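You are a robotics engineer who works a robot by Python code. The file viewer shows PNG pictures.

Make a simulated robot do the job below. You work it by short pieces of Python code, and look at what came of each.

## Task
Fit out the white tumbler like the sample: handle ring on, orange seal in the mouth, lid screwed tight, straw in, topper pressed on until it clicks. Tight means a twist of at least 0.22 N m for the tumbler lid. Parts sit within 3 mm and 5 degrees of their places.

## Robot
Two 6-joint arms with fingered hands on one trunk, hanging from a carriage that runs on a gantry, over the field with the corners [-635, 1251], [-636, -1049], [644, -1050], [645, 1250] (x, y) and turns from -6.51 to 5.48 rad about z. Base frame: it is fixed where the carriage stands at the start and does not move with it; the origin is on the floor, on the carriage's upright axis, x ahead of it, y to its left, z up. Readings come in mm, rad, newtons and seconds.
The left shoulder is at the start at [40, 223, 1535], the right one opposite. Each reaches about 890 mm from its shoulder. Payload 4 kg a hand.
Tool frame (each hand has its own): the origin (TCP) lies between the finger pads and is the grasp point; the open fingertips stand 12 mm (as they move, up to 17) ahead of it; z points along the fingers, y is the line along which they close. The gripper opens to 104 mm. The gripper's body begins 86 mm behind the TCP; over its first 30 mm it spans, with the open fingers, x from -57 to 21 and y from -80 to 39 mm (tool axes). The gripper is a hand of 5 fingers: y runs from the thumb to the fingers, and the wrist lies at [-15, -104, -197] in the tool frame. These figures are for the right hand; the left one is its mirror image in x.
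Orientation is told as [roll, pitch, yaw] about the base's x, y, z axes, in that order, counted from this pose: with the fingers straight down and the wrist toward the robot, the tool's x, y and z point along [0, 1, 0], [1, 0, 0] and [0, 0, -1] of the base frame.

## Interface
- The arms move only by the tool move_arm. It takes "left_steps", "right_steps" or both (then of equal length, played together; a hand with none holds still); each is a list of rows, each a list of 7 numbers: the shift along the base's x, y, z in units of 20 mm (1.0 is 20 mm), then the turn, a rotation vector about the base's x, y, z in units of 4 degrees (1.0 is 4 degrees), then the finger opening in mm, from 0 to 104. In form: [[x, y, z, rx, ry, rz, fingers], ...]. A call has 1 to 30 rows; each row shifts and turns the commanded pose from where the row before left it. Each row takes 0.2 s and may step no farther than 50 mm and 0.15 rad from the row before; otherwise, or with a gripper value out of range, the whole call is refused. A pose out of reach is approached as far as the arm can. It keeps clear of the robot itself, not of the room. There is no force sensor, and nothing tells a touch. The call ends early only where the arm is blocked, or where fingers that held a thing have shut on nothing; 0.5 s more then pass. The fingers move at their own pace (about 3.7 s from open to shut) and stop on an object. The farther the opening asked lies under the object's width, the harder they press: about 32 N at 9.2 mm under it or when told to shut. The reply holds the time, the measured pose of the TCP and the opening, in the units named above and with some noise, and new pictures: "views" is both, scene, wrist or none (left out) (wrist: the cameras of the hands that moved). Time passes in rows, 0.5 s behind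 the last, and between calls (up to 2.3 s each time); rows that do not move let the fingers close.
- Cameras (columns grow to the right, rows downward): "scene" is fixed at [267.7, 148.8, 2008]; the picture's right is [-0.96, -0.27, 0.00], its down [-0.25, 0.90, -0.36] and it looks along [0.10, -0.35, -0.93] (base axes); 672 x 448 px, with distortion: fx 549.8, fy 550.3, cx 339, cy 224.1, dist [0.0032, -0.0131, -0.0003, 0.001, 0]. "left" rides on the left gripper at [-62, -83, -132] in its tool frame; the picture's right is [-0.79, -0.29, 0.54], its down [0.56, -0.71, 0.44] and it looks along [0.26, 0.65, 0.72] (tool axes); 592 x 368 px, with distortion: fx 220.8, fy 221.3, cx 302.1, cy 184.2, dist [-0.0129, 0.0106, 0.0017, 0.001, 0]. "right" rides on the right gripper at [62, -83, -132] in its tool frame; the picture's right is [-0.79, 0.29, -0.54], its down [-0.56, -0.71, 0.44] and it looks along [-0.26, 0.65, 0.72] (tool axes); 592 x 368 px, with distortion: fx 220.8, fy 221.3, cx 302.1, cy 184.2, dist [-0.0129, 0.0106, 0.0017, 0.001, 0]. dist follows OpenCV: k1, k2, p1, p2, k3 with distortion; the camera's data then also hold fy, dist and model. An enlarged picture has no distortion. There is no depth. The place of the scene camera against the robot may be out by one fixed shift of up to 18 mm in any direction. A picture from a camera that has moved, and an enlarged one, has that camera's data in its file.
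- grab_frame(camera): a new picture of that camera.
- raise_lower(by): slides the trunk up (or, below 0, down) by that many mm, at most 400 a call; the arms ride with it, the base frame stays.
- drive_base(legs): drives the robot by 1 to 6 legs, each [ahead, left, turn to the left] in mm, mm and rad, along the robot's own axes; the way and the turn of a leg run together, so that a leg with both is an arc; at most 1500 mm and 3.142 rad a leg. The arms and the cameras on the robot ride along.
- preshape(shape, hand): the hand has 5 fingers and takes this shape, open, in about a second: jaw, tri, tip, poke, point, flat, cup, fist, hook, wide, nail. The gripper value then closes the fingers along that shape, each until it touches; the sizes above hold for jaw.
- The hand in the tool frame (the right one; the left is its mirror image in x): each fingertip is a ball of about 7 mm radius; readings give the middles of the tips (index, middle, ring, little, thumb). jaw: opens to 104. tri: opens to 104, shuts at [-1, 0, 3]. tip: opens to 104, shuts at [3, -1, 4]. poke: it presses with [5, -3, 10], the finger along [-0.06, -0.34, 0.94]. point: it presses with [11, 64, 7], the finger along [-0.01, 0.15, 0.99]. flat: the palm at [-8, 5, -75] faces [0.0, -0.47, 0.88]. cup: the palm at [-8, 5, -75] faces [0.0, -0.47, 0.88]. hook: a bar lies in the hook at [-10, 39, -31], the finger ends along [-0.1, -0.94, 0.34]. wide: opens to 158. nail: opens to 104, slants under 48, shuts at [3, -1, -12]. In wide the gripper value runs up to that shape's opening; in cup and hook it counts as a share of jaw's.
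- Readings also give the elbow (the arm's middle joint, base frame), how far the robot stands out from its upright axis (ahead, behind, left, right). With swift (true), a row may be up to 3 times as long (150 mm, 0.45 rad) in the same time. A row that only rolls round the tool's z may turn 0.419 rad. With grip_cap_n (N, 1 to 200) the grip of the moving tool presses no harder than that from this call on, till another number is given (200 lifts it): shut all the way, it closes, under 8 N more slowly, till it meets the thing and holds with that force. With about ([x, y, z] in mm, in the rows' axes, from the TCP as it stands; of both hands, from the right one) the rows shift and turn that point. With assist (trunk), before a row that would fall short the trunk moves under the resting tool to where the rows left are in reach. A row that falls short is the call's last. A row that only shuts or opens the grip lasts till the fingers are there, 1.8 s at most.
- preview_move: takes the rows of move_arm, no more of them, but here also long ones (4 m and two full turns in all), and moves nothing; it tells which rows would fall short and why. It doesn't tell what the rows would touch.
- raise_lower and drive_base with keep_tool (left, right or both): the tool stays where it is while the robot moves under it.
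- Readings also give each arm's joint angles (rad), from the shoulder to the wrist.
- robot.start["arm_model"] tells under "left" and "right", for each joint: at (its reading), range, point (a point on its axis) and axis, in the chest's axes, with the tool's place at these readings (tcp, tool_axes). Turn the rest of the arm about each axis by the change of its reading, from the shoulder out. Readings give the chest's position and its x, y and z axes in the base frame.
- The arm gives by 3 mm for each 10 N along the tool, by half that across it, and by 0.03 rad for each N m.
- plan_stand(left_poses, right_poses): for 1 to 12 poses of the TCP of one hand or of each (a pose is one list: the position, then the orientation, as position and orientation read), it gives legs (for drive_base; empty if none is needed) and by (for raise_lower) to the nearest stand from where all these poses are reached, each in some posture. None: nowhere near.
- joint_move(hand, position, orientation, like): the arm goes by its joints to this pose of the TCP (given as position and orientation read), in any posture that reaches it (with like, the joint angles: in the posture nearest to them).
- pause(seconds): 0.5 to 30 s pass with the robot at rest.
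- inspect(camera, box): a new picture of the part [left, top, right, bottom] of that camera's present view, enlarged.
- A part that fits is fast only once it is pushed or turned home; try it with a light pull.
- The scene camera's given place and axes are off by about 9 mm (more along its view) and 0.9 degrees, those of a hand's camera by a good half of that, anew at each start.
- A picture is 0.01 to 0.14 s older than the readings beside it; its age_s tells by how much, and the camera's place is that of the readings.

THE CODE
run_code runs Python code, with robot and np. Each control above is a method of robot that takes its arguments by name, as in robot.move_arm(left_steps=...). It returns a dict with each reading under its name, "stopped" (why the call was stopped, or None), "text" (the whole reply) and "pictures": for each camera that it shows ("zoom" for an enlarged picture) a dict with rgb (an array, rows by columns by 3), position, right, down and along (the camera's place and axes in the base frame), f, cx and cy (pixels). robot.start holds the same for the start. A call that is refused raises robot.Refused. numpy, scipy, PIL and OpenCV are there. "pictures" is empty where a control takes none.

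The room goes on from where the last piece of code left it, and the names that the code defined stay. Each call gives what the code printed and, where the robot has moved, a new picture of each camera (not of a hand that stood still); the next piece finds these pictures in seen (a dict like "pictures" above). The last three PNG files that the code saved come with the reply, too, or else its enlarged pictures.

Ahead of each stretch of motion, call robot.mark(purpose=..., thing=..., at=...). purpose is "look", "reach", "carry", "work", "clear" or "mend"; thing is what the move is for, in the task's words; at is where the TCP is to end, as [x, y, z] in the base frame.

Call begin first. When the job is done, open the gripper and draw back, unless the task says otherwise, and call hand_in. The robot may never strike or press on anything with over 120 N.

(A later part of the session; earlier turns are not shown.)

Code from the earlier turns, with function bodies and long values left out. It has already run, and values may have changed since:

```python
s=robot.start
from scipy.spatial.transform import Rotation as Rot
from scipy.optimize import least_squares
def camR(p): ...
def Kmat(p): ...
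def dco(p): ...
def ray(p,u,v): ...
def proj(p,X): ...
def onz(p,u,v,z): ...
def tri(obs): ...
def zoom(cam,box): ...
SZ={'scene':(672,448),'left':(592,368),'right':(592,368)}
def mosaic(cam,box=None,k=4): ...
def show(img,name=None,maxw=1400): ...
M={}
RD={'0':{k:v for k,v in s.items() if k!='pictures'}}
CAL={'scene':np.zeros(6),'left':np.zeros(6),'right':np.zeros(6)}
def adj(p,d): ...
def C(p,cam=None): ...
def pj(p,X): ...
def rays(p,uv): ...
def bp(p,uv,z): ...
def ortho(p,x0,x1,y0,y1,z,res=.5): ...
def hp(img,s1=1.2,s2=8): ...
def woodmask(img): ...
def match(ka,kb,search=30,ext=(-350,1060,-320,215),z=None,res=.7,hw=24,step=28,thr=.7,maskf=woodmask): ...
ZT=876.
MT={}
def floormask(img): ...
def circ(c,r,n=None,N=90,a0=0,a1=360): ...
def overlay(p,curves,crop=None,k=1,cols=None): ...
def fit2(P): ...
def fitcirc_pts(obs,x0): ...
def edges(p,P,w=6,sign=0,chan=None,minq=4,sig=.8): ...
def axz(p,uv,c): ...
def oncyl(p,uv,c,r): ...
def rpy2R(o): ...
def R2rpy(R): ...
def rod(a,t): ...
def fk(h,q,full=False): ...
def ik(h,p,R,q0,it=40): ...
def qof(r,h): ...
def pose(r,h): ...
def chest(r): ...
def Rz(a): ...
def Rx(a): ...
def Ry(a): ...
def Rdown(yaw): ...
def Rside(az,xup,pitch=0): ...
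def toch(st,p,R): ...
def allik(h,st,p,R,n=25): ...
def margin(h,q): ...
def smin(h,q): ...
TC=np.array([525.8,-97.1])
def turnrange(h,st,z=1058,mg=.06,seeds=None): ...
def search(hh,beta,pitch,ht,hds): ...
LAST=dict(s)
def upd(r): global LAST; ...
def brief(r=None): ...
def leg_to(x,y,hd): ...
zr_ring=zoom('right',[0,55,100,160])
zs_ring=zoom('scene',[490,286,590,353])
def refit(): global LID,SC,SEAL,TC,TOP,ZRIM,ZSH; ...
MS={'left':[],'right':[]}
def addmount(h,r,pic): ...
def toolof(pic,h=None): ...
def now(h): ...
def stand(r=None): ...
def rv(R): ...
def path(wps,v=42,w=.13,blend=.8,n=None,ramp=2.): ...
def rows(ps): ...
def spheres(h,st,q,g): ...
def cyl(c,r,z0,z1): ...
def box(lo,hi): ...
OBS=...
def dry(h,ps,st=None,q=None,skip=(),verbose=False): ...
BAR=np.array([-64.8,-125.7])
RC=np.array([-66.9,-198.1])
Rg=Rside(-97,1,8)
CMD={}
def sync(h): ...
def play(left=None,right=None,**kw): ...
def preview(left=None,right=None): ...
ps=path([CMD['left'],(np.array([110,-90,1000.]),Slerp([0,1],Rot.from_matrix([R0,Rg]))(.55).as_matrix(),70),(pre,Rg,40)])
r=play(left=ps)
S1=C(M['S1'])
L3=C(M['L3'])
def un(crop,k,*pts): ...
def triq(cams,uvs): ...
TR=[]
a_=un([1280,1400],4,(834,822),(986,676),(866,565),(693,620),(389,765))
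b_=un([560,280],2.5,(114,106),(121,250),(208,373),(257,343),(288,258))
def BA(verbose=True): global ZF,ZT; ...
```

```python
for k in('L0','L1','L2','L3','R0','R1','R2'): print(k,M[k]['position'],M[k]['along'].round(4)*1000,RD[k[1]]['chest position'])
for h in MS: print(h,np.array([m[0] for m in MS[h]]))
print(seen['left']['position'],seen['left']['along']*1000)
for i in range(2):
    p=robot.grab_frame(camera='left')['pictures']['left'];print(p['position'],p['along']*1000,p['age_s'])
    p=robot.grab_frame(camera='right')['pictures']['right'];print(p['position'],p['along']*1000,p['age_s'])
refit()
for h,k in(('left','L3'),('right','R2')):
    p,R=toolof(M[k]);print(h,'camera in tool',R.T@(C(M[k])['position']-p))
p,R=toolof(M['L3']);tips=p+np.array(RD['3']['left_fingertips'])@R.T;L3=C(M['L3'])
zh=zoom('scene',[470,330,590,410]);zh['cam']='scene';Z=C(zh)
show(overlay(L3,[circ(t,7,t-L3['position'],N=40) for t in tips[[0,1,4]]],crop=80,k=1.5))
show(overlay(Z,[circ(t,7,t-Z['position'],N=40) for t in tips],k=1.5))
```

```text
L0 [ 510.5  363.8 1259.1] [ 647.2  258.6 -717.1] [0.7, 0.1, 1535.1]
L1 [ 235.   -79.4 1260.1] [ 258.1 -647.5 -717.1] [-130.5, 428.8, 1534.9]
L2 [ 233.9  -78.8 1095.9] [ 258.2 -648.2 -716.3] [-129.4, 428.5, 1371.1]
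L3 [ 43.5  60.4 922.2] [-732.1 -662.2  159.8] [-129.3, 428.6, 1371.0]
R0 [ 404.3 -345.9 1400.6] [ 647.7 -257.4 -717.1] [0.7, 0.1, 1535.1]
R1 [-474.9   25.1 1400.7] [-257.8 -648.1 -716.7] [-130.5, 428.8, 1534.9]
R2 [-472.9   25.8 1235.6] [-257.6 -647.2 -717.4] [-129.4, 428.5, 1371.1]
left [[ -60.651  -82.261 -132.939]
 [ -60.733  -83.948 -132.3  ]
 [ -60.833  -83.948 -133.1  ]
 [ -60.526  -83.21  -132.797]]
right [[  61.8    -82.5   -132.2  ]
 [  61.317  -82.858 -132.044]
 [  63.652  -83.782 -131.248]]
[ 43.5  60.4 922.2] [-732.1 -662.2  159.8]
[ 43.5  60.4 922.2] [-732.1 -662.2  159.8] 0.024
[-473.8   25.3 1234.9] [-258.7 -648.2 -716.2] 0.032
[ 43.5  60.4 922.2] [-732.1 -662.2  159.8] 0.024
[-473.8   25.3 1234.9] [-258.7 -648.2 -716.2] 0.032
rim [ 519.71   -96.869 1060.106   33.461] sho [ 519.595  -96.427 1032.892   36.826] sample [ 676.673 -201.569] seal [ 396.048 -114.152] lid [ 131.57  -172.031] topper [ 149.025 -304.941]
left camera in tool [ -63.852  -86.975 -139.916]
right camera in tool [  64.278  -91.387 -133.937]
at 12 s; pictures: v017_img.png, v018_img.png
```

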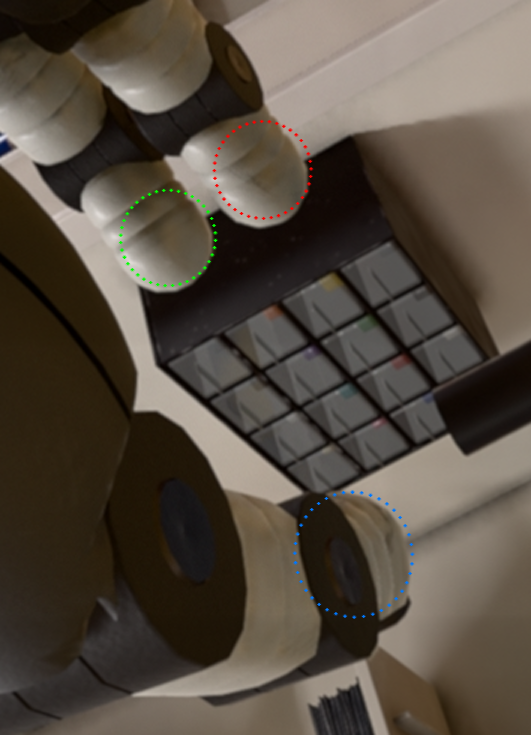

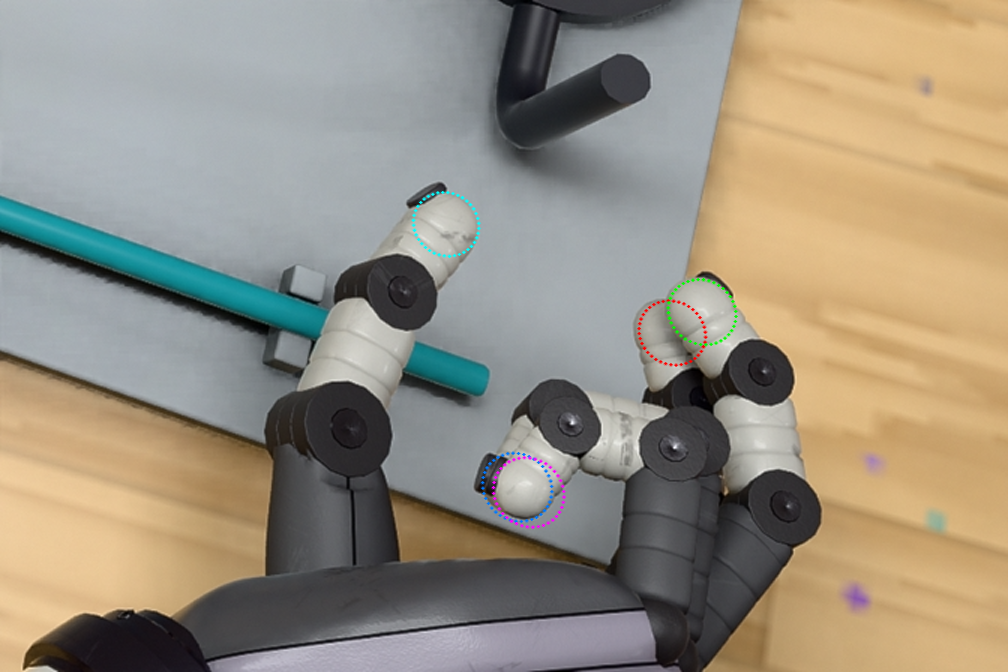

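```python
SV=np.array([.0007]*3+[.6]*3)
def BA(verbose=False):
    global ZT,ZF
    views=sorted({k for ab,m in MT.items() if m is not None for k in ab[:2] if M[k]['cam']!='scene'}|{k for t in TR for k in t[0] if M[k]['cam']!='scene'})
    def unpack(x):
        cal={'scene':x[0:6]*sc,'left':x[6:12]*sh,'right':x[12:18]*sh}; dv={k:x[20+6*i:26+6*i]*SV for i,k in enumerate(views)}
        return cal,dv,860+x[18]*50,x[19]*3
    sc=np.array([.012]*3+[14,14,20]); sh=np.array([.009]*3+[5,5,7])
    def res(x,rep=False):
        cal,dv,zt,zf=unpack(x); r=[x]
        cams={k:adj(M[k],cal[M[k]['cam']]+dv.get(k,0)) for k in M if k in views or M[k]['cam']=='scene'}
        for ab,m in MT.items():
            if m is None: continue
            z=zt if len(ab)==2 else zf
            e=(bp(cams[ab[0]],m[0],z)-bp(cams[ab[1]],m[1],z))[:,:2]
            if rep: print(ab,len(e),'rms',np.sqrt((e**2).mean(0)))
            r.append(e.ravel()/(.25 if len(ab)==2 else .5)*min(1,np.sqrt(40/len(e))))
        for ks,uvs,ont in TR:
            X,e=triq([cams[k] for k in ks],uvs); r.append(np.r_[e,(X[2]-zt)*ont]/.25)
            if rep: print(ks,X,abs(e).max().round(2))
        for k,uv,X in KNOWN:
            e=np.cross(rays(cams[k],uv)[0],X-cams[k]['position']); r.append(e/1.2)
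        return np.concatenate(r)
    sol=least_squares(res,np.zeros(20+6*len(views)),loss='soft_l1',f_scale=2.5)
    cal,dv,ZT,ZF=unpack(sol.x); CAL.update(cal)
    for k in views: M[k]['dv']=dv[k]
    sd=np.sqrt(np.diag(np.linalg.inv(sol.jac.T@sol.jac)))
    if verbose: res(sol.x,True)
    for i,(k,s_) in enumerate([('scene',sc),('left',sh),('right',sh)]): print(k,np.r_[CAL[k][:3]*1000,CAL[k][3:]].round(1),'sd',(sd[6*i:6*i+6]*s_*[1000,1000,1000,1,1,1]).round(1))
    for k in views: print(k,(dv[k]*[1000,1000,1000,1,1,1]).round(1),end='; ')
    print('\nZT',ZT,sd[18]*50,'floor',ZF)
M['zh']=zh
KNOWN=[('zh',un([0,0],1.5,(447,224))[0],tips[4]),('zh',un([0,0],1.5,(702,309))[0],tips[1])]
BA();refit()
Mm=np.diag([-1.,1,1]);RM=Rot.from_matrix([m[1] for m in MS['right']]+[Mm@m[1]@Mm for m in MS['left']]).mean().as_matrix()
MOUNT={'right':(np.array([61.6,-83.2,-132.3]),RM),'left':(np.array([-61.6,-83.2,-132.3]),Mm@RM@Mm)}
def addmount(h,r,pic): pass
def now(h):
    p1,R1=toolof(robot.grab_frame(camera=h)['pictures'][h],h);p2,R2=pose(LAST,h);cp,cR=chest(LAST);p3,R3=fk(h,qof(LAST,h))
    return (p1+p2+cp+cR@p3)/3,Rot.from_matrix([R1,R2,cR@R3]).mean().as_matrix()
def play(left=None,right=None,**kw):
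    d={h:rows(ps) for h,ps in(('left',left),('right',right)) if ps is not None};n=max(len(v) for v in d.values())
    for h in d: d[h]+=[[0.]*6+[d[h][-1][6]]]*(n-len(d[h]))
    r=upd(robot.move_arm(**{h+'_steps':v for h,v in d.items()},**kw))
    for h,ps in(('left',left),('right',right)):
        if ps is None: continue
        CMD[h]=ps[-1];p,R=now(h)
        print(h,'at',p.round(1),'err',(p-CMD[h][0]).round(2),'rot err mrad',(rv(R@CMD[h][1].T)*1000).round(1),'open',r[h+'_opening'],'q',qof(r,h))
    print('t',r['t'],'stopped',r['stopped'],'chest',r['chest position'],{k:v for k,v in r.items() if k not in s and k!='pictures'})
    return r
def hold(h,g,n=1): return [CMD[h]]+[(CMD[h][0],CMD[h][1],g)]*n
def setobs():
    OBS.update(table=box([-218,-324,0],[1088,205,ZT]),mat=box([-125,-275,0],[252,-28,ZT+8]),tumbler=cyl(TC,37,0,ZRIM),sample=cyl(SC,43,0,1095),stop=cyl(SC,13,0,1164),shandle=cyl(SC+[62,38],10,980,1078),board=cyl(SC,82,0,886),lid=cyl(LID,41,0,899),topper=cyl(TOP,13,0,886),straw=box([-70,-88,0],[192,-48,888]))
setobs()
bt=triq([C(M['zs_ring']),C(M['L3'])],TR[5][1])[0];A,B=C(zs_ring),adj(zr_ring,CAL['right']+M['R1']['dv'])
ri,e=fitcirc_pts([(A,[(219,165),(320,65),(443,190),(335,286),(245,240),(410,252)]),(B,[(30,109),(120,124),(164,170),(130,205),(80,212),(10,201)])],[-64,-204,873,34]);print('bar top',bt,'ring',ri)
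CMD['left']=(*now('left'),40)
pg=np.r_[bt[:2],ZT+78.5]-Rg[:,2]*3.3
ps=path([CMD['left'],(pg-Rg[:,2]*15+[0,0,1],Rg,36),(pg,Rg,26,.5)],v=25)
dry('left',ps)
r=play(left=ps)
print(r['left_fingertips'])
z1=zoom('scene',[485,290,605,370]);z2=zoom('left',[240,150,400,290])
```

```text
scene [ -4.7  -2.7   6.8  -7.    6.  -19.2] sd [0.3 0.5 1.3 0.4 0.7 1.3]
left [-6.7 -5.9 -3.5 -0.5 -2.2 -8.3] sd [0.9 0.7 1.  0.7 0.6 0.7]
right [ 16.9   4.6 -10.   -4.2   3.6  -7.3] sd [0.9 0.8 1.1 1.1 1.  0.7]
L0 [-1.  -0.4  0.7 -0.  -0.1 -0.8]; L1 [ 0.3  0.3 -0.5  0.6 -0.3  0.1]; L2 [ 0.6  0.  -0.2 -0.7  0.3  0.7]; L3 [ 0.   0.1 -0.1  0.2  0.  -0.1]; R0 [ 0.1 -0.1 -0.2 -0.8 -0.1  0.7]; R1 [ 0.5  0.8 -0.1 -0.6 -0.1 -0.3]; R2 [-0.6 -0.6  0.3  1.8  0.2 -0.4]; 
ZT 860.4835522944277 0.8398833298631083 floor 1.3969070303957367
rim [ 519.794  -96.666 1060.114   33.47 ] sho [ 519.698  -96.248 1032.859   36.83 ] sample [ 676.806 -201.376] seal [ 396.13  -113.923] lid [ 131.753 -171.88 ] topper [ 149.248 -304.729]
bar top [ -65.947 -121.573  955.394] ring [ -70.418 -195.638  880.755   34.866]
left 5 rows; ik err 0.0001 margin 0.23 dq 0.07 q [-0.06 -0.16  1.77  1.14 -0.84 -2.77] {'table': (17.0, 'cam', 5), 'straw': (37.8, 'th', 5), 'mat': (33.9, 'cam', 5)}
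left at [ -66.2 -117.6  939.7] err [-0.65  0.72  0.28] rot err mrad [-0.7 -4.3  1.5] open 23.9 q [-0.059 -0.164  1.766  1.127 -0.838 -2.775]
t 13.6 stopped None chest [-129.4, 428.6, 1371.0] {"left joints allow a turn about the tool's z of": [0.0, -0.698]}
[[-7.0, 18.6, 2.3], [10.3, 17.6, 3.4], [25.4, -6.9, -56.0], [41.9, -9.2, -62.0], [-0.2, -15.9, 1.6]]
at 14 s; pictures: scene, left, 217_zoom.png, 218_zoom.png
```

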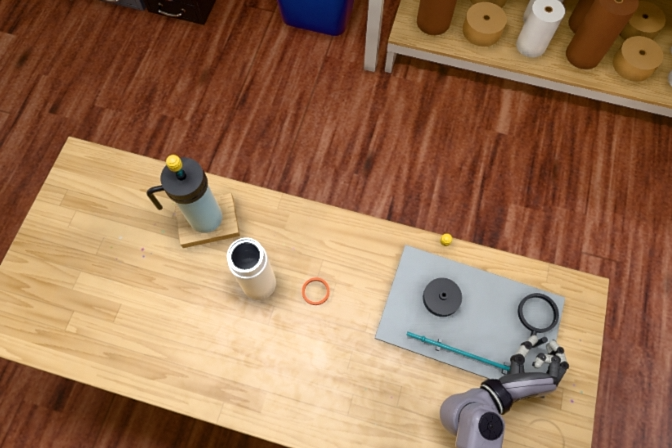

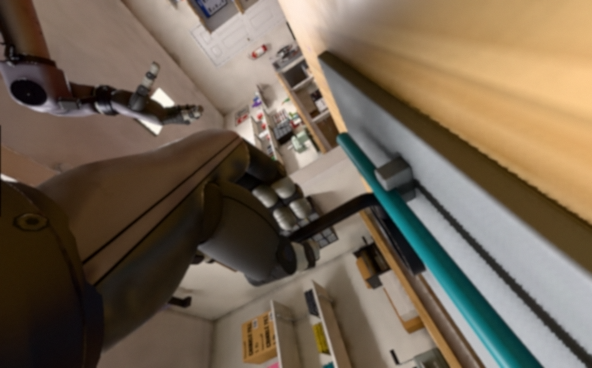

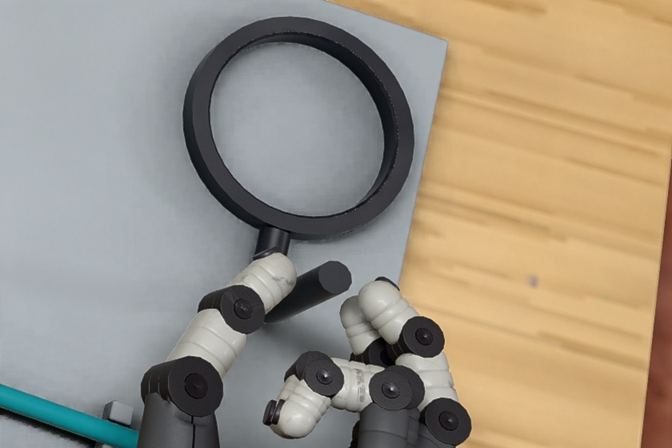

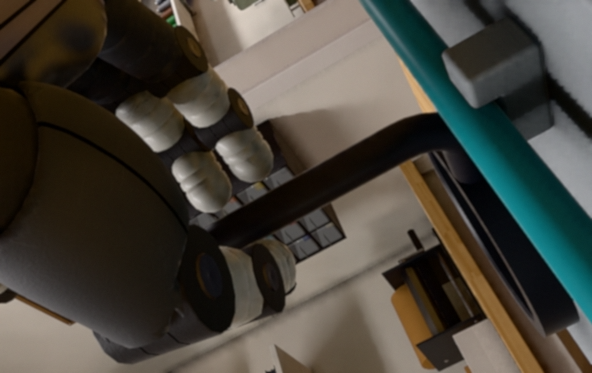

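```python
pg2=pg+Rg[:,2]*1.5
ps=[CMD['left'],(pg2,Rg,18),(pg2,Rg,0)]
r=play(left=ps,grip_cap_n=22)
print(r['left_fingertips'])
z1=zoom('scene',[485,290,605,370]);z2=zoom('left',[240,150,400,290])
```

```text
left at [ -66.  -118.5  940.1] err [-0.27  1.28  0.88] rot err mrad [-1.6 -4.9  2.1] open 6.8 q [-0.056 -0.162  1.765  1.127 -0.838 -2.773]
t 15.5 stopped None chest [-129.4, 428.6, 1371.0] {"left joints allow a turn about the tool's z of": [0.0, -0.698]}
[[-5.7, 8.7, 3.9], [10.0, 8.7, 3.3], [26.8, -7.2, -59.5], [42.0, -8.5, -64.8], [0.7, -11.1, 1.8]]
at 15 s; pictures: scene, left, 222_zoom.png, 223_zoom.png
```

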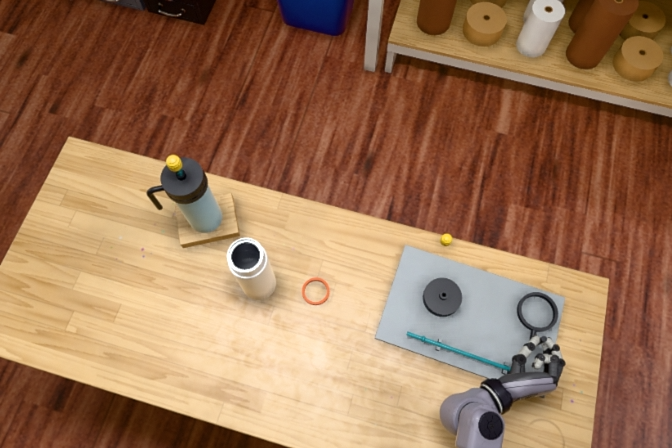

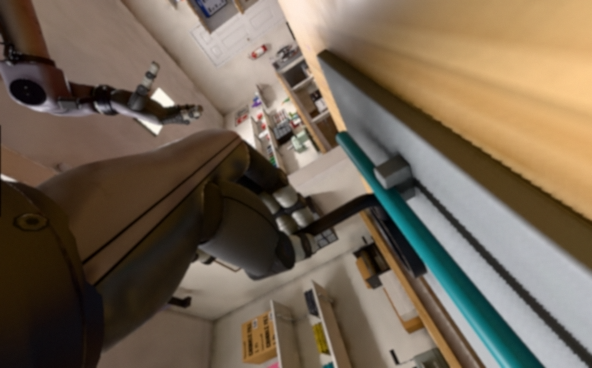

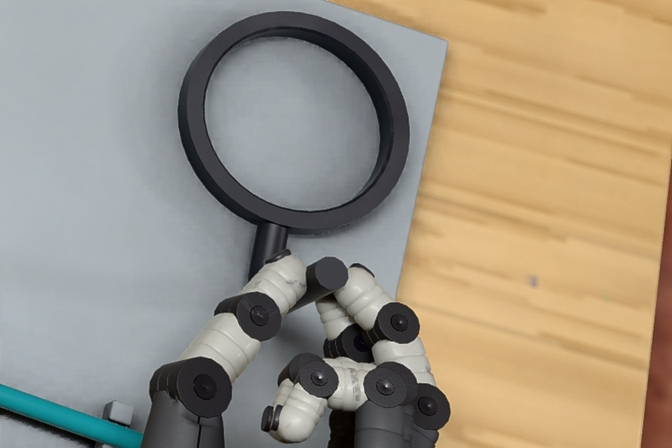

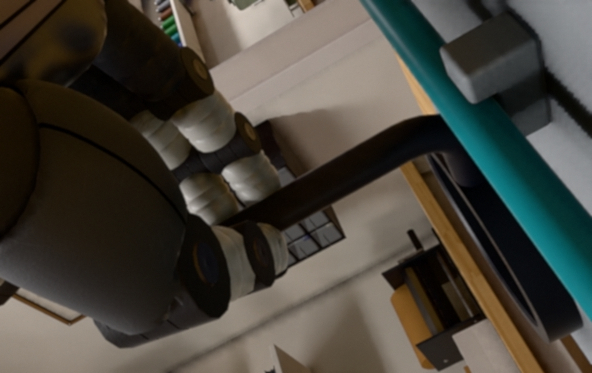

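```python
z1['cam']='scene';Z=C(z1)
rc=fit2(bp(Z,np.array([(204,115),(295,27),(393,130),(305,210)],float),881.5));b2_=bp(Z,np.array([(331,273)],float),bt[2])[0]
p,R=now('left');hv=np.r_[b2_[:2]-rc[:2],0];print(rc,b2_,np.linalg.norm(hv));hv/=np.linalg.norm(hv)
# ring frame in the tool: origin = middle of the face that goes on the shoulder, x to the handle, z up when fitted
Fo=R.T@(np.r_[rc[:2],881.5]-p);FR=R.T@np.array([hv,np.cross([0,0,-1],hv),[0,0,-1]]).T;print('bar in tool',R.T@(np.r_[b2_[:2],p[2]]-p))
def ringpose(z,az=25):
    R=Rz(az)@FR.T;return np.r_[TC,z]-R@Fo,R
place=ringpose(ZSH);print(place)
holdp=(np.r_[TC,ZT+118],Rside(195,-1,8))
def bestm(h,st,poses,seed):
    b=(-1,None)
    for i,(p,R) in enumerate(poses):
        q,e=ik(h,*toch(st,p,R),seed,25)
        if e<1e-3: b=max(b,(round(float(min(margin(h,q),q[2]-.3)),2),i),key=lambda a:a[0])
    return b[0]
resu=[]
for hd in(-90,-82,-75,-67,-60):
  for fw in(370,420,470,520,570):
    for lat in(-140,-165,-190):
      for zc in(1420,1460,1500,1540):
        c=np.r_[TC,0]-Rz(hd)@[fw,lat,0]; st=(c[0],c[1],hd,zc)
        if c[0]>635: continue
        mh=bestm('left',st,[holdp],[.3,-.2,.7,1.5,-.8,-.6])
        if mh<.05: continue
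        tr=turnrange('right',st,1063,.05)
        if tr[0]<80: continue
        mp=bestm('left',st,[place],[.3,-.2,.7,1.8,-.8,-.6]);sd=[.3,.2,1.2,.3,-1,-.3]
        yaws=lambda p:[(p,Rdown(hd+y)) for y in(-30,10,50)]
        resu.append((tr,hd,fw,lat,zc,c[:2].round(),'hold',mh,'place',mp,'seal',bestm('right',st,yaws(np.r_[SEAL,872]),sd),'lid',bestm('right',st,yaws(np.r_[LID,885]),sd),'straw',bestm('right',st,[(np.array([170,-75,885.]),Ry(20)@Rdown(-93))],sd),'top',bestm('right',st,yaws(np.r_[TOP,875]),sd)))
resu.sort(key=lambda r:-r[0][0])
for r in resu: print(*r)
```

```text
[ -68.113 -197.063   35.113] [ -65.032 -122.698  955.394] 74.42831279596584
bar in tool [ 0.549 -1.459  3.988]
(array([591.471, -64.499, 974.247]), array([[-0.118,  0.492, -0.862],
       [-0.072, -0.87 , -0.487],
       [-0.99 ,  0.005,  0.138]]))
(100, [95, -5]) -82 570 -165 1460 [604. 491.] hold 0.06 place 0.2 seal 0.59 lid -1 straw 0.73 top -1
(100, [95, -5]) -75 570 -165 1460 [532. 497.] hold 0.1 place 0.23 seal 0.6 lid 0.55 straw 0.72 top -1
(100, [85, -15]) -67 570 -190 1420 [472. 502.] hold 0.05 place 0.19 seal 0.67 lid 0.95 straw 0.78 top -1
(90, [95, 5]) -82 470 -165 1540 [618. 392.] hold 0.11 place -1 seal 0.61 lid 0.28 straw 0.73 top -1
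(90, [95, 5]) -82 520 -165 1500 [611. 441.] hold 0.08 place 0.19 seal 0.6 lid 0.24 straw 0.73 top -1
(90, [95, 5]) -75 420 -190 1540 [595. 358.] hold 0.06 place -1 seal 0.69 lid 0.7 straw 0.79 top -1
(90, [95, 5]) -75 470 -165 1540 [558. 400.] hold 0.13 place -1 seal 0.61 lid 0.59 straw 0.71 top -1
(90, [95, 5]) -75 520 -165 1500 [545. 448.] hold 0.11 place -1 seal 0.61 lid 0.6 straw 0.72 top -1
(90, [95, 5]) -67 420 -190 1540 [531. 364.] hold 0.08 place -1 seal 0.69 lid 0.86 straw 0.71 top -1
(90, [85, -5]) -67 520 -190 1460 [492. 456.] hold 0.05 place 0.2 seal 0.69 lid 0.97 straw 0.78 top -1
(90, [85, -5]) -60 520 -190 1460 [424. 449.] hold 0.09 place -1 seal 0.69 lid 0.98 straw 0.72 top 0.4
(80, [95, 15]) -82 420 -165 1540 [625. 342.] hold 0.06 place 0.21 seal 0.63 lid 0.59 straw 0.76 top -1
(80, [95, 15]) -82 520 -140 1500 [586. 438.] hold 0.1 place 0.24 seal 0.56 lid 0.38 straw 0.69 top -1
(80, [95, 15]) -82 570 -140 1460 [579. 487.] hold 0.09 place 0.23 seal 0.55 lid 0.25 straw 0.68 top -1
(80, [95, 15]) -75 420 -165 1540 [570. 352.] hold 0.08 place 0.13 seal 0.64 lid 0.77 straw 0.74 top -1
(80, [95, 15]) -75 520 -140 1500 [520. 442.] hold 0.14 place 0.17 seal 0.56 lid 0.68 straw 0.67 top -1
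(80, [95, 15]) -75 570 -140 1460 [507. 490.] hold 0.13 place 0.26 seal 0.55 lid 0.64 straw 0.66 top -1
(80, [95, 15]) -67 420 -165 1540 [508. 354.] hold 0.11 place -1 seal 0.64 lid 0.9 straw 0.7 top 0.18
(80, [85, 5]) -67 470 -190 1500 [511. 410.] hold 0.06 place 0.22 seal 0.69 lid 0.94 straw 0.76 top -1
(80, [95, 15]) -67 520 -140 1500 [445. 437.] hold 0.15 place -1 seal 0.56 lid 0.86 straw 0.62 top -1
(80, [85, 5]) -67 520 -165 1460 [468. 446.] hold 0.08 place 0.23 seal 0.63 lid 0.95 straw 0.71 top -1
(80, [85, 5]) -67 570 -165 1420 [449. 492.] hold 0.08 place 0.22 seal 0.62 lid 0.94 straw 0.71 top -1
(80, [95, 15]) -60 370 -190 1540 [499. 319.] hold 0.06 place -1 seal 0.72 lid 0.67 straw 0.51 top 0.62
(80, [95, 15]) -60 420 -165 1540 [453. 350.] hold 0.13 place -1 seal 0.64 lid 0.78 straw 0.64 top 0.52
(80, [85, 5]) -60 470 -190 1500 [449. 405.] hold 0.09 place -1 seal 0.69 lid 0.88 straw 0.71 top 0.44
(80, [85, 5]) -60 520 -165 1460 [403. 436.] hold 0.12 place 0.24 seal 0.63 lid 0.94 straw 0.65 top 0.53
(80, [85, 5]) -60 570 -165 1420 [378. 479.] hold 0.13 place 0.24 seal 0.62 lid 1.08 straw 0.65 top 0.43
at 15 s; pictures: none, as the robot has not moved
```

```python
holdp=(np.r_[TC,ZT+130],Rside(192,-1,10))
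resu=[]
for hd in(-84,-78,-72,-66):
  for fw in(440,480,520,560,600):
    for lat in(-150,-175,-200):
      for zc in(1420,1450,1480,1510,1540):
        c=np.r_[TC,0]-Rz(hd)@[fw,lat,0]; st=(c[0],c[1],hd,zc)
        if c[0]>635: continue
        qh,e=ik('left',*toch(st,*holdp),[.3,-.2,.7,1.5,-.8,-.6])
        if e>1e-3 or margin('left',qh)<.06: continue
        tr=turnrange('right',st,1063,.05)
        if tr[0]<90: continue
        qp,e=ik('left',*toch(st,*place),[.3,-.2,.7,1.8,-.8,-.6]);sd=[.3,.2,1.2,.3,-1,-.3]
        yaws=lambda p:[(p,Rdown(hd+y)) for y in(-30,10,50)]
        resu.append((tr,hd,fw,lat,zc,c[:2].round(),'hold',qh[1:3].round(2),'place',qp[1:3].round(2) if e<1e-3 else None,'lid',bestm('right',st,yaws(np.r_[LID,885]),sd),'top',bestm('right',st,yaws(np.r_[TOP,875]),sd)))
resu.sort(key=lambda r:-r[0][0])
for r in resu: print(*r)
```

```text
(150, [125, -25]) -78 600 -175 1450 [566. 527.] hold [-0.32  0.58] place None lid -1 top -1
(130, [135, 5]) -84 560 -150 1510 [610. 476.] hold [-0.27  0.57] place None lid -1 top -1
(130, [125, -5]) -84 600 -150 1450 [606. 516.] hold [-0.33  0.87] place [-0.19  0.68] lid -1 top -1
(130, [95, -35]) -78 560 -200 1480 [599. 493.] hold [-0.34  0.49] place None lid -1 top -1
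(130, [125, -5]) -78 600 -150 1450 [542. 521.] hold [-0.3   0.73] place [-0.15  0.51] lid 0.25 top -1
(110, [115, 5]) -84 520 -150 1540 [615. 436.] hold [-0.26  0.52] place None lid -1 top -1
(110, [95, -15]) -78 480 -200 1540 [616. 414.] hold [-0.33  0.47] place None lid 0.19 top -1
(110, [95, -15]) -78 560 -175 1480 [575. 487.] hold [-0.33  0.71] place None lid 0.24 top -1
(110, [95, -15]) -72 600 -175 1420 [501. 528.] hold [-0.33  0.73] place [-0.19  0.72] lid 0.68 top -1
(100, [105, 5]) -84 560 -150 1480 [610. 476.] hold [-0.34  0.93] place [-0.18  0.6 ] lid -1 top -1
(100, [95, -5]) -78 520 -175 1510 [583. 448.] hold [-0.33  0.75] place None lid 0.34 top -1
(100, [105, 5]) -78 560 -150 1480 [550. 482.] hold [-0.3   0.82] place [-0.15  0.36] lid 0.39 top -1
(100, [95, -5]) -72 520 -175 1510 [526. 452.] hold [-0.29  0.52] place None lid 0.62 top -1
(100, [105, 5]) -72 560 -150 1480 [489. 482.] hold [-0.27  0.63] place None lid 0.67 top -1
(100, [95, -5]) -66 440 -200 1540 [524. 387.] hold [-0.33  0.63] place None lid 0.81 top -1
(100, [85, -15]) -66 520 -200 1480 [491. 460.] hold [-0.34  0.61] place None lid 0.88 top -1
(90, [105, 15]) -84 480 -150 1540 [619. 396.] hold [-0.31  0.91] place None lid 0.13 top -1
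(90, [105, 15]) -78 480 -150 1540 [567. 404.] hold [-0.29  0.82] place None lid 0.48 top -1
(90, [95, 5]) -78 480 -175 1540 [591. 409.] hold [-0.31  0.71] place None lid 0.37 top -1
(90, [95, 5]) -78 600 -150 1420 [542. 521.] hold [-0.34  0.96] place [-0.19  0.94] lid 0.48 top -1
(90, [95, 5]) -72 440 -175 1540 [550. 376.] hold [-0.33  0.89] place None lid 0.75 top -1
(90, [105, 15]) -72 480 -150 1540 [514. 406.] hold [-0.26  0.69] place None lid 0.68 top -1
(90, [95, 5]) -72 480 -175 1540 [538. 414.] hold [-0.28  0.49] place None lid 0.6 top -1
(90, [95, 5]) -72 560 -150 1450 [489. 482.] hold [-0.31  0.93] place [-0.16  0.8 ] lid 0.82 top -1
(90, [95, 5]) -72 600 -150 1420 [477. 520.] hold [-0.3   0.83] place [-0.16  0.8 ] lid 0.76 top -1
(90, [95, 5]) -66 440 -175 1540 [501. 376.] hold [-0.31  0.77] place None lid 0.88 top -1
(90, [95, 5]) -66 480 -175 1510 [484. 413.] hold [-0.31  0.79] place None lid 0.93 top -1
(90, [95, 5]) -66 560 -150 1450 [429. 476.] hold [-0.28  0.76] place [-0.13  0.57] lid 0.93 top -1
(90, [85, -5]) -66 560 -175 1450 [452. 486.] hold [-0.31  0.65] place None lid 0.93 top -1
(90, [95, 5]) -66 600 -150 1420 [413. 512.] hold [-0.26  0.57] place [-0.12  0.48] lid 0.88 top -1
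at 15 s; pictures: none, as the robot has not moved
```

```python
ST2=(525,527,-75,1425)
robot.mark(purpose='carry',thing='handle ring',at=[float(v) for v in place[0]])
r=upd(robot.raise_lower(by=54));brief();sync('left');sync('right')
def fromch(st,p,R): return Rz(st[2])@p+[st[0],st[1],st[3]],Rz(st[2])@R
above=ringpose(ZRIM+14)
carry2=(above[0]+[60,150,25],above[1])
carry1=fromch(stand(),*toch(ST2,*carry2));print(carry1[0])
q0=qof(LAST,'left');q1,e=ik('left',*toch(ST2,*carry2),[0,-.2,1.5,1.5,-.8,-.3]);print(q0,q1,e)
def jwps(h,qa,qb,ga,gb,n=6,st=None,lift=0): 
    return [(lambda pr:(pr[0]+[0,0,lift*np.sin(np.pi*t)],pr[1],ga+(gb-ga)*t))(fromch(st or stand(),*fk(h,qa+(qb-qa)*t))) for t in np.linspace(0,1,n+1)[1:]]
ps=path([CMD['left']]+jwps('left',q0,q1,0,0,lift=20),w=.135)
q=dry('left',ps,verbose=True);preview(left=ps)
ps2=path([(*carry2,0),(*above,0)]);q=dry('left',ps2,ST2,q);q=dry('left',path([(*above,0),(*place,0)]),ST2,q)
z1=zoom('scene',[485,270,620,360])
```

```text
t 16.7 stopped None base [-128.8, 430.7, -1.566] chest [-128.1, 429.9, 1424.1]
left [-65.3, -117.7, 993.1] [1.429, 0.004, 3.021] 6.4 tri [-0.058 -0.162  1.765  1.127 -0.838 -2.773]
right [-535.6, -56.6, 1156.7] [0.001, -0.001, -1.569] 103.6 jaw [ 0.166  0.799  2.161  0.689 -1.531  0.41 ]
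[-120.115  -29.287 1039.601]
[-0.058 -0.162  1.765  1.127 -0.838 -2.773] [-0.207 -0.145  1.794  1.589 -0.705 -0.034] 1.547228916473897e-06
0 [ -65. -118.  993.] [-0.06 -0.16  1.77  1.13 -0.84 -2.77] 0.0
1 [ -66. -116.  992.] [-0.06 -0.16  1.77  1.13 -0.84 -2.73] 0.0
2 [ -68. -113.  992.] [-0.07 -0.17  1.78  1.14 -0.84 -2.64] 0.0
3 [ -71. -109.  991.] [-0.07 -0.17  1.79  1.15 -0.84 -2.51] 0.0
4 [ -74. -104.  990.] [-0.08 -0.17  1.8   1.16 -0.83 -2.39] 0.0
5 [ -78. -100.  990.] [-0.09 -0.17  1.8   1.17 -0.83 -2.27] 0.0
6 [-82. -95. 991.] [-0.09 -0.17  1.81  1.18 -0.83 -2.15] 0.0
7 [-86. -90. 991.] [-0.1  -0.17  1.82  1.19 -0.83 -2.03] 0.0
8 [-90. -85. 992.] [-0.11 -0.17  1.83  1.21 -0.82 -1.91] 0.0
9 [-94. -80. 993.] [-0.11 -0.18  1.83  1.22 -0.82 -1.79] 0.0
10 [-98. -76. 995.] [-0.12 -0.18  1.84  1.23 -0.81 -1.67] 0.0
11 [-102.  -71.  997.] [-0.13 -0.18  1.84  1.25 -0.81 -1.55] 0.0
12 [-106.  -66. 1000.] [-0.13 -0.18  1.85  1.26 -0.8  -1.44] 0.0
13 [-110.  -61. 1002.] [-0.14 -0.18  1.85  1.28 -0.79 -1.32] 0.0
14 [-113.  -57. 1005.] [-0.15 -0.17  1.85  1.3  -0.79 -1.21] 0.0
15 [-116.  -53. 1008.] [-0.15 -0.17  1.85  1.32 -0.78 -1.1 ] 0.0
16 [-119.  -49. 1011.] [-0.16 -0.17  1.85  1.34 -0.77 -0.98] 0.0
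17 [-121.  -46. 1015.] [-0.17 -0.17  1.84  1.37 -0.77 -0.88] 0.0
18 [-123.  -43. 1018.] [-0.17 -0.17  1.84  1.39 -0.76 -0.77] 0.0
19 [-124.  -40. 1021.] [-0.18 -0.16  1.83  1.42 -0.75 -0.66] 0.0
20 [-125.  -37. 1025.] [-0.18 -0.16  1.83  1.44 -0.74 -0.56] 0.0
21 [-125.  -35. 1028.] [-0.19 -0.16  1.82  1.47 -0.73 -0.45] 0.0
22 [-124.  -33. 1031.] [-0.19 -0.15  1.82  1.5  -0.73 -0.35] 0.0
23 [-123.  -32. 1034.] [-0.2  -0.15  1.81  1.53 -0.72 -0.25] 0.0
24 [-122.  -31. 1037.] [-0.2  -0.14  1.8   1.56 -0.71 -0.15] 0.0
25 [-121.  -30. 1039.] [-0.21 -0.14  1.79  1.58 -0.71 -0.07] 0.0
26 [-120.  -29. 1040.] [-0.21 -0.14  1.79  1.59 -0.71 -0.03] 0.0
left 26 rows; ik err 0.0000 margin 0.23 dq 0.12 q [-0.21 -0.14  1.79  1.59 -0.71 -0.03] {}
every row is in reach
left fingertips at the last pose, as now bent (base frame): [[-122.0, -41.0, 1047.0], [-123.0, -40.0, 1031.0], [-63.0, -11.0, 1004.0], [-61.0, -8.0, 988.0], [-126.0, -20.0, 1040.0]]
left 6 rows; ik err 0.0001 margin 0.15 dq 0.17 q [ 0.26 -0.25  1.12  1.78 -0.63 -0.39] {'tumbler': (30.3, 'middle', 6), 'table': (59.4, 'wrist', 6)}
left 2 rows; ik err 0.0001 margin 0.15 dq 0.21 q [ 0.39 -0.19  0.76  2.11 -0.73 -0.74] {'tumbler': (30.3, 'middle', 2), 'table': (18.1, 'wrist', 2), 'board': (50.4, 'kn', 2)}
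at 17 s; pictures: scene, right, left, 230_zoom.png
```

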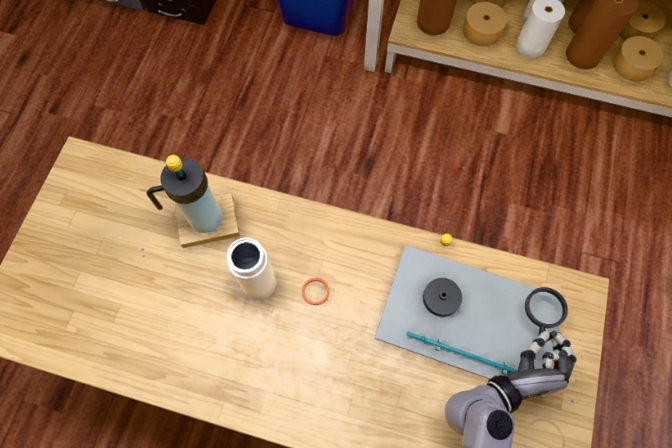

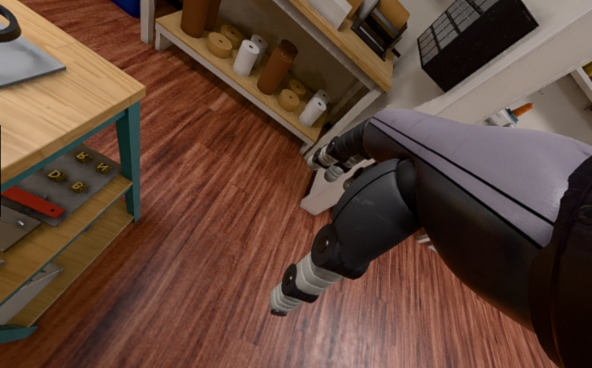

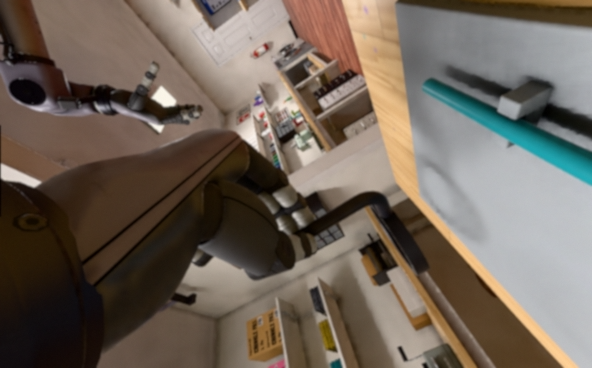

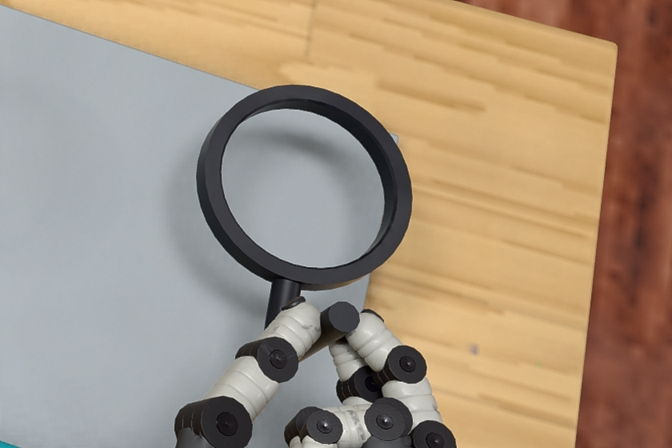

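```python
r=play(left=ps)
if r['stopped'] is None and r['left_opening']>4:
    lg=leg_to(*ST2[:3]);print(lg)
    r=upd(robot.drive_base(legs=[lg]));brief();sync('left');sync('right')
```

```text
left at [-120.9  -30.6 1040.1] err [-0.79 -1.31  0.46] rot err mrad [2.9 1.1 3.9] open 5.8 q [-0.206 -0.148  1.792  1.583 -0.702 -0.03 ]
t 22.4 stopped None chest [-128.2, 429.9, 1424.2] {"left joints allow a turn about the tool's z of": [2.793, -0.175]}
[-10.974825791530932, 662.1734990266567, 0.26159938780181624]
t 26.1 stopped None base [506.5, 523.7, -1.306] chest [506.0, 525.1, 1424.0]
left [634.7, 82.6, 1039.9] [-1.708, -0.004, -1.048] 5.8 tri [-0.206 -0.148  1.792  1.583 -0.702 -0.03 ]
right [239.5, -52.0, 1156.6] [-0.002, 0.001, -1.304] 103.6 jaw [ 0.166  0.801  2.162  0.691 -1.532  0.41 ]
at 26 s; pictures: scene, right, left
```

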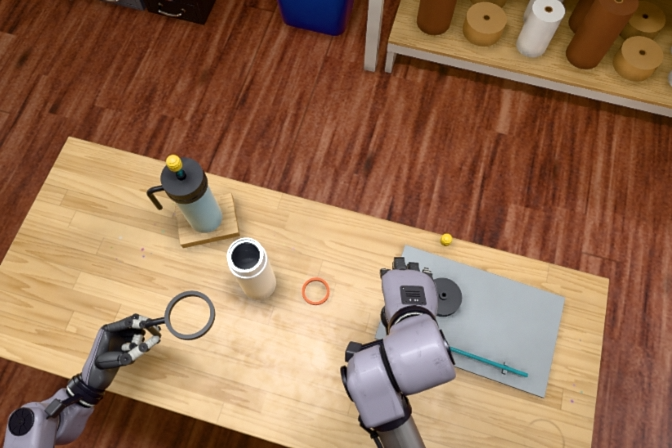

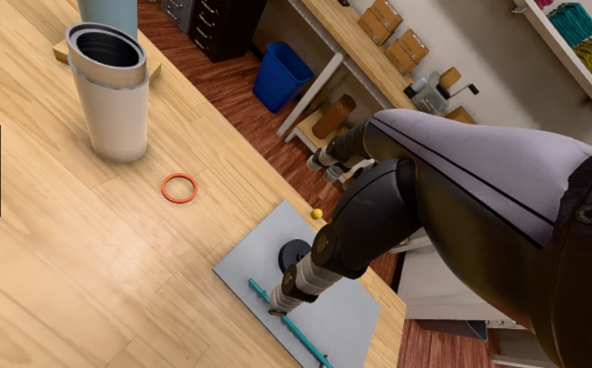

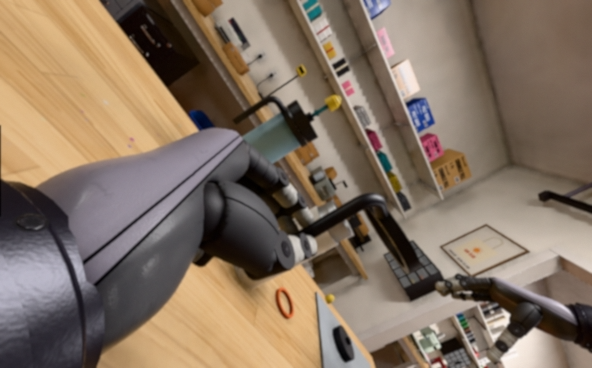

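```python
M['R4']=mosaic('right',[0,0,340,368],4);M['L4']=mosaic('left',[0,0,440,368],4);RD['4']=dict(LAST)
MT['S0','R4']=match('S0','R4',8);MT['S0','L4']=match('S0','L4',8);MT['R0','R4']=match('R0','R4',8)
MT['S0','R4',0.]=match('S0','R4',20,ext=(0,1800,-1500,-500),z=0.,res=1.5,maskf=floormask,thr=.6,step=40)
BA();refit();setobs()
def Z_(cam,box,view=None):
    z=zoom(cam,box);z['cam']=cam
    if view: z['dv']=M[view]['dv']
    return C(z)
def around(cam,X,size,view=None):
    pic=robot.grab_frame(camera=cam)['pictures'][cam];c=adj(pic,CAL[cam]);u=proj(c,X)[0];W,H=SZ[cam]
    h=size*pic['f']/((np.array(X)-c['position'])@c['along']);h=min(max(h,H/6),H);w=h*W/H
    l=np.clip(u[0]-w/2,0,W-w);t=np.clip(u[1]-h/2,0,H-h);return Z_(cam,[l,t,l+w,t+h],view)
def ringcurves(o,Rr): 
    n=Rr[:,2];return [circ(o+n*14,41.5,n),circ(o+n*14,35,n),circ(o,41.5,n),circ(o,35,n),o+Rr[:,0]*74.3+np.outer(np.linspace(-74,0,30),n)]
p,R=now('left');o=p+R@Fo;Rr=R@FR
zs=around('scene',o+Rr[:,0]*20,110);zl=around('left',o+Rr[:,0]*20,130,'L4')
show(overlay(zs,ringcurves(o,Rr),k=1.6));show(overlay(zl,ringcurves(o,Rr),k=2))
```

```text
S0 R4 145 137 mean shift [0.315 0.109 0.   ]
S0 L4 39 35 mean shift [-1.475 -2.212  0.   ]
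R0 R4 20 20 mean shift [0.583 0.213 0.   ]
S0 R4 118 118 mean shift [0.683 1.529 0.   ]
scene [ -4.8  -2.7   5.8  -6.8   5.6 -19.8] sd [0.3 0.3 0.4 0.4 0.5 0.8]
left [-6.9 -5.6 -4.5 -0.5 -2.4 -8.5] sd [0.4 0.5 0.5 0.4 0.4 0.4]
right [ 17.4   4.1 -11.1  -4.    4.   -7.4] sd [0.5 0.5 0.5 0.6 0.4 0.5]
L0 [-1.2 -0.8  1.2 -0.  -0.5 -0.6]; L1 [ 0.2 -0.2 -0.2  0.6 -0.4  0.3]; L2 [ 0.4 -0.5  0.1 -0.7  0.3  0.9]; L3 [-0.   0.1 -0.   0.   0.1 -0.1]; L4 [ 0.4  1.8 -1.   0.1  0.5 -0.5]; R0 [ 0.  -0.3  0.1 -0.6 -0.1  0.6]; R1 [ 0.6  0.9  0.2 -0.7 -0.1 -0.4]; R2 [-0.4 -0.4  0.6  1.6  0.2 -0.6]; R4 [-0.1 -0.1 -1.2  0.   0.1  0.4]; 
ZT 860.4374837916477 0.40373426250289973 floor 0.5771972240920382
rim [ 519.821  -97.168 1060.272   33.489] sho [ 519.721  -96.735 1033.096   36.852] sample [ 676.814 -202.05 ] seal [ 396.142 -114.332] lid [ 131.561 -172.057] topper [ 148.951 -304.986]
at 26 s; pictures: v019_img.png, v020_img.png
```

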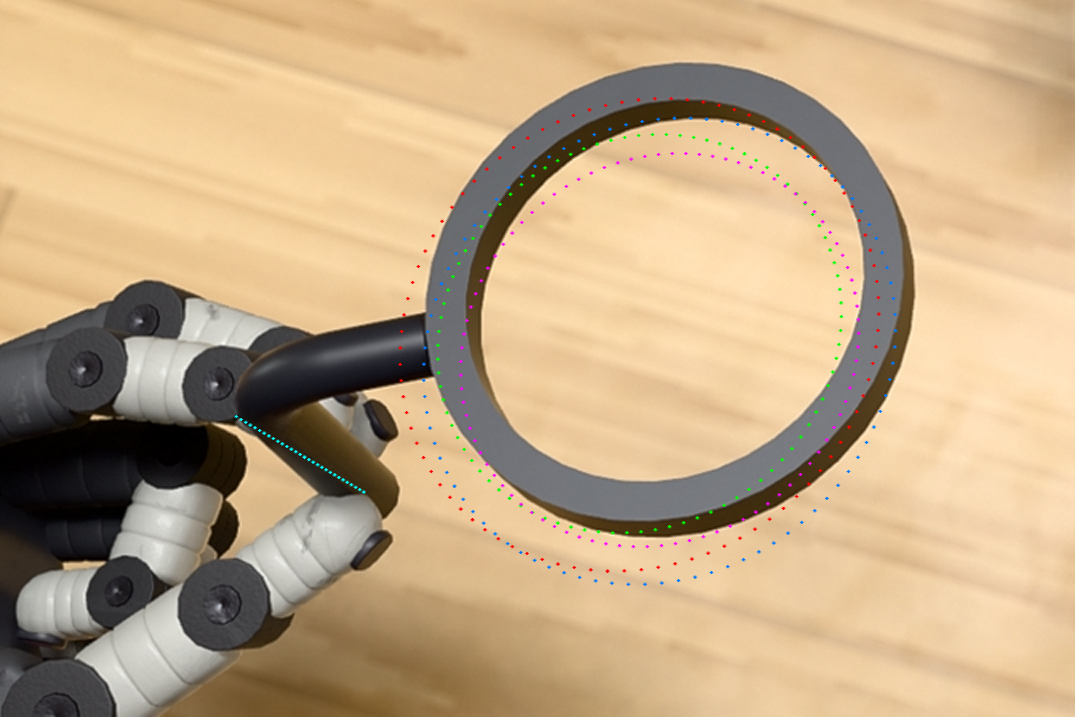

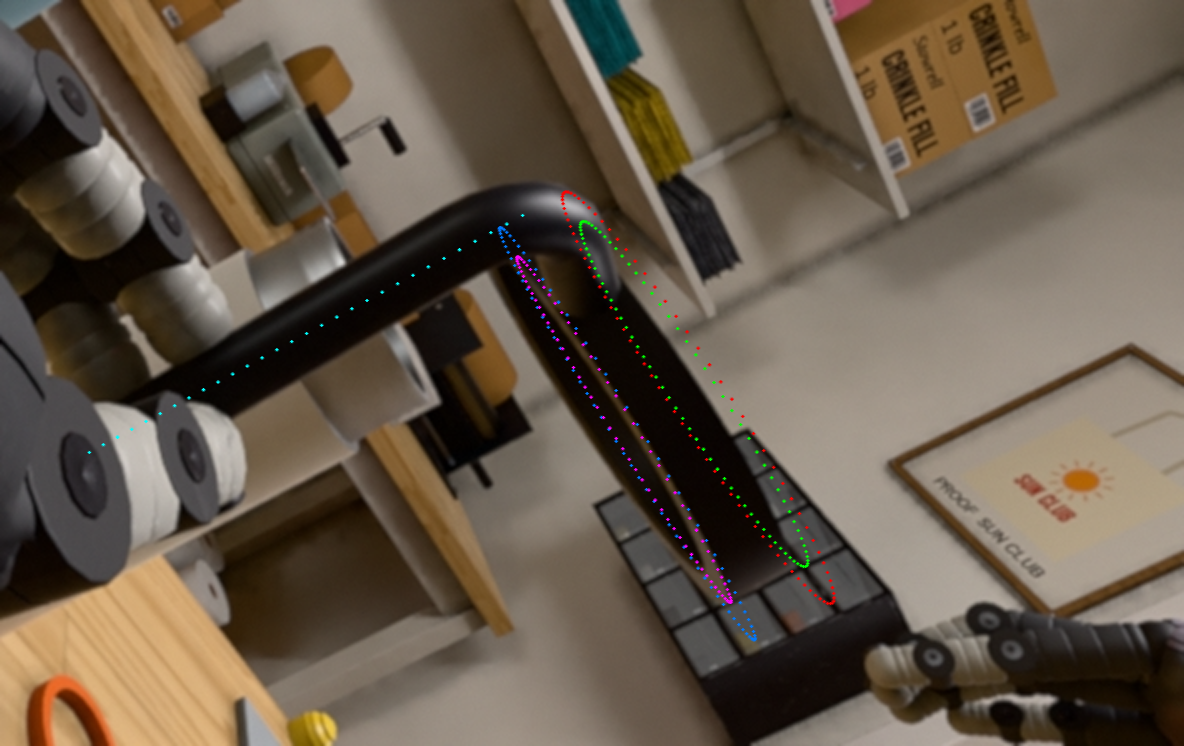

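```python
def cdist(p,curve,uv):
    c=pj(p,curve);a=c[:-1];d=np.diff(c,axis=0);uv=np.atleast_2d(uv)
    t=np.clip(((uv[:,None]-a)*d).sum(2)/(d*d).sum(1),0,1);e=uv[:,None]-(a+t[...,None]*d);D=np.linalg.norm(e,axis=2);i=D.argmin(1);k=np.arange(len(uv))
    sg=np.sign(e[k,i,0]*d[i,1]-e[k,i,1]*d[i,0])
    return sg*D[k,i]*((curve.mean(0)-p['position'])@p['along'])/p['f']
def cc(z,r,N=240): return circ([0,0,z],r,N=N,a1=359.99)
def fitpose(obs,o,Rr,prior=(20,20,20,.2,.2,.2)):
    def f(x):
        Rn=Rot.from_rotvec(x[3:]).as_matrix()@Rr;on=o+x[:3]
        return np.concatenate([cdist(p,on+c@Rn.T,uv) for p,c,uv in obs if len(uv)]+[x/np.array(prior)*.2])
    s_=least_squares(f,np.zeros(6),x_scale=[1,1,1,.02,.02,.02],loss='soft_l1',f_scale=.25);x=s_.x
    print('fit median',np.median(abs(s_.fun[:-6])).round(2),'max',abs(s_.fun[:-6]).max().round(2),'n',len(s_.fun)-6)
    return o+x[:3],Rot.from_rotvec(x[3:]).as_matrix()@Rr
U=lambda k,*pts:un([0,0],k,*pts)
barline=np.array([[74.3,0,z] for z in np.linspace(-80,10,10)]);armline=np.array([[x,0,7] for x in np.linspace(30,80,10)])
obs=[(zs,cc(14,41.7),U(1.6,(426,315),(480,170),(580,90),(690,63),(800,95),(880,180),(903,280),(865,410),(770,493),(640,522),(520,487))),
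     (zs,cc(14,35),U(1.6,(465,315),(520,180),(690,99),(840,190),(864,280),(800,420),(640,482),(520,435))),
     (zs,cc(0,35),U(1.6,(481,315),(540,190),(690,118))),(zs,cc(0,41.7),U(1.6,(914,290),(800,490),(650,537))),
     (zs,armline,U(1.6,(420,346),(350,358))),(zs,barline,U(1.6,(330,452))),
     (zl,cc(0,41.7),U(2,(496,280),(545,383),(600,466),(690,578),(722,601))),(zl,cc(14,41.7),U(2,(650,322),(705,400),(765,500),(787,555))),
     (zl,barline,U(2,(290,332),(420,264)))]
o2,Rr2=fitpose(obs,o,Rr);print(o2-o,np.degrees(rv(Rr2@Rr.T)),Rr2[:,2])
Fo=R.T@(o2-p);FR=R.T@Rr2;print('bar in tool',Fo+FR@[74.3,0,-58])
show(overlay(zs,ringcurves(o2,Rr2),k=1.3));show(overlay(zl,ringcurves(o2,Rr2),k=1.6))
zr=around('right',np.r_[TC,ZRIM-10],110,'R4');show(overlay(zr,[circ(np.r_[TC,ZRIM],33.5),circ(np.r_[TC,ZRIM],30.5),circ(np.r_[TC,ZSH],36.8),circ(np.r_[TC,ZRIM-6],27)],k=2))
```

```text
fit median 0.54 max 2.06 n 39
[-0.026 -8.009 -4.483] [3.322 0.114 1.897] [ 0.005 -0.06   0.998]
bar in tool [2.867 0.05  6.178]
at 26 s; pictures: v021_img.png, v022_img.png, v023_img.png
```

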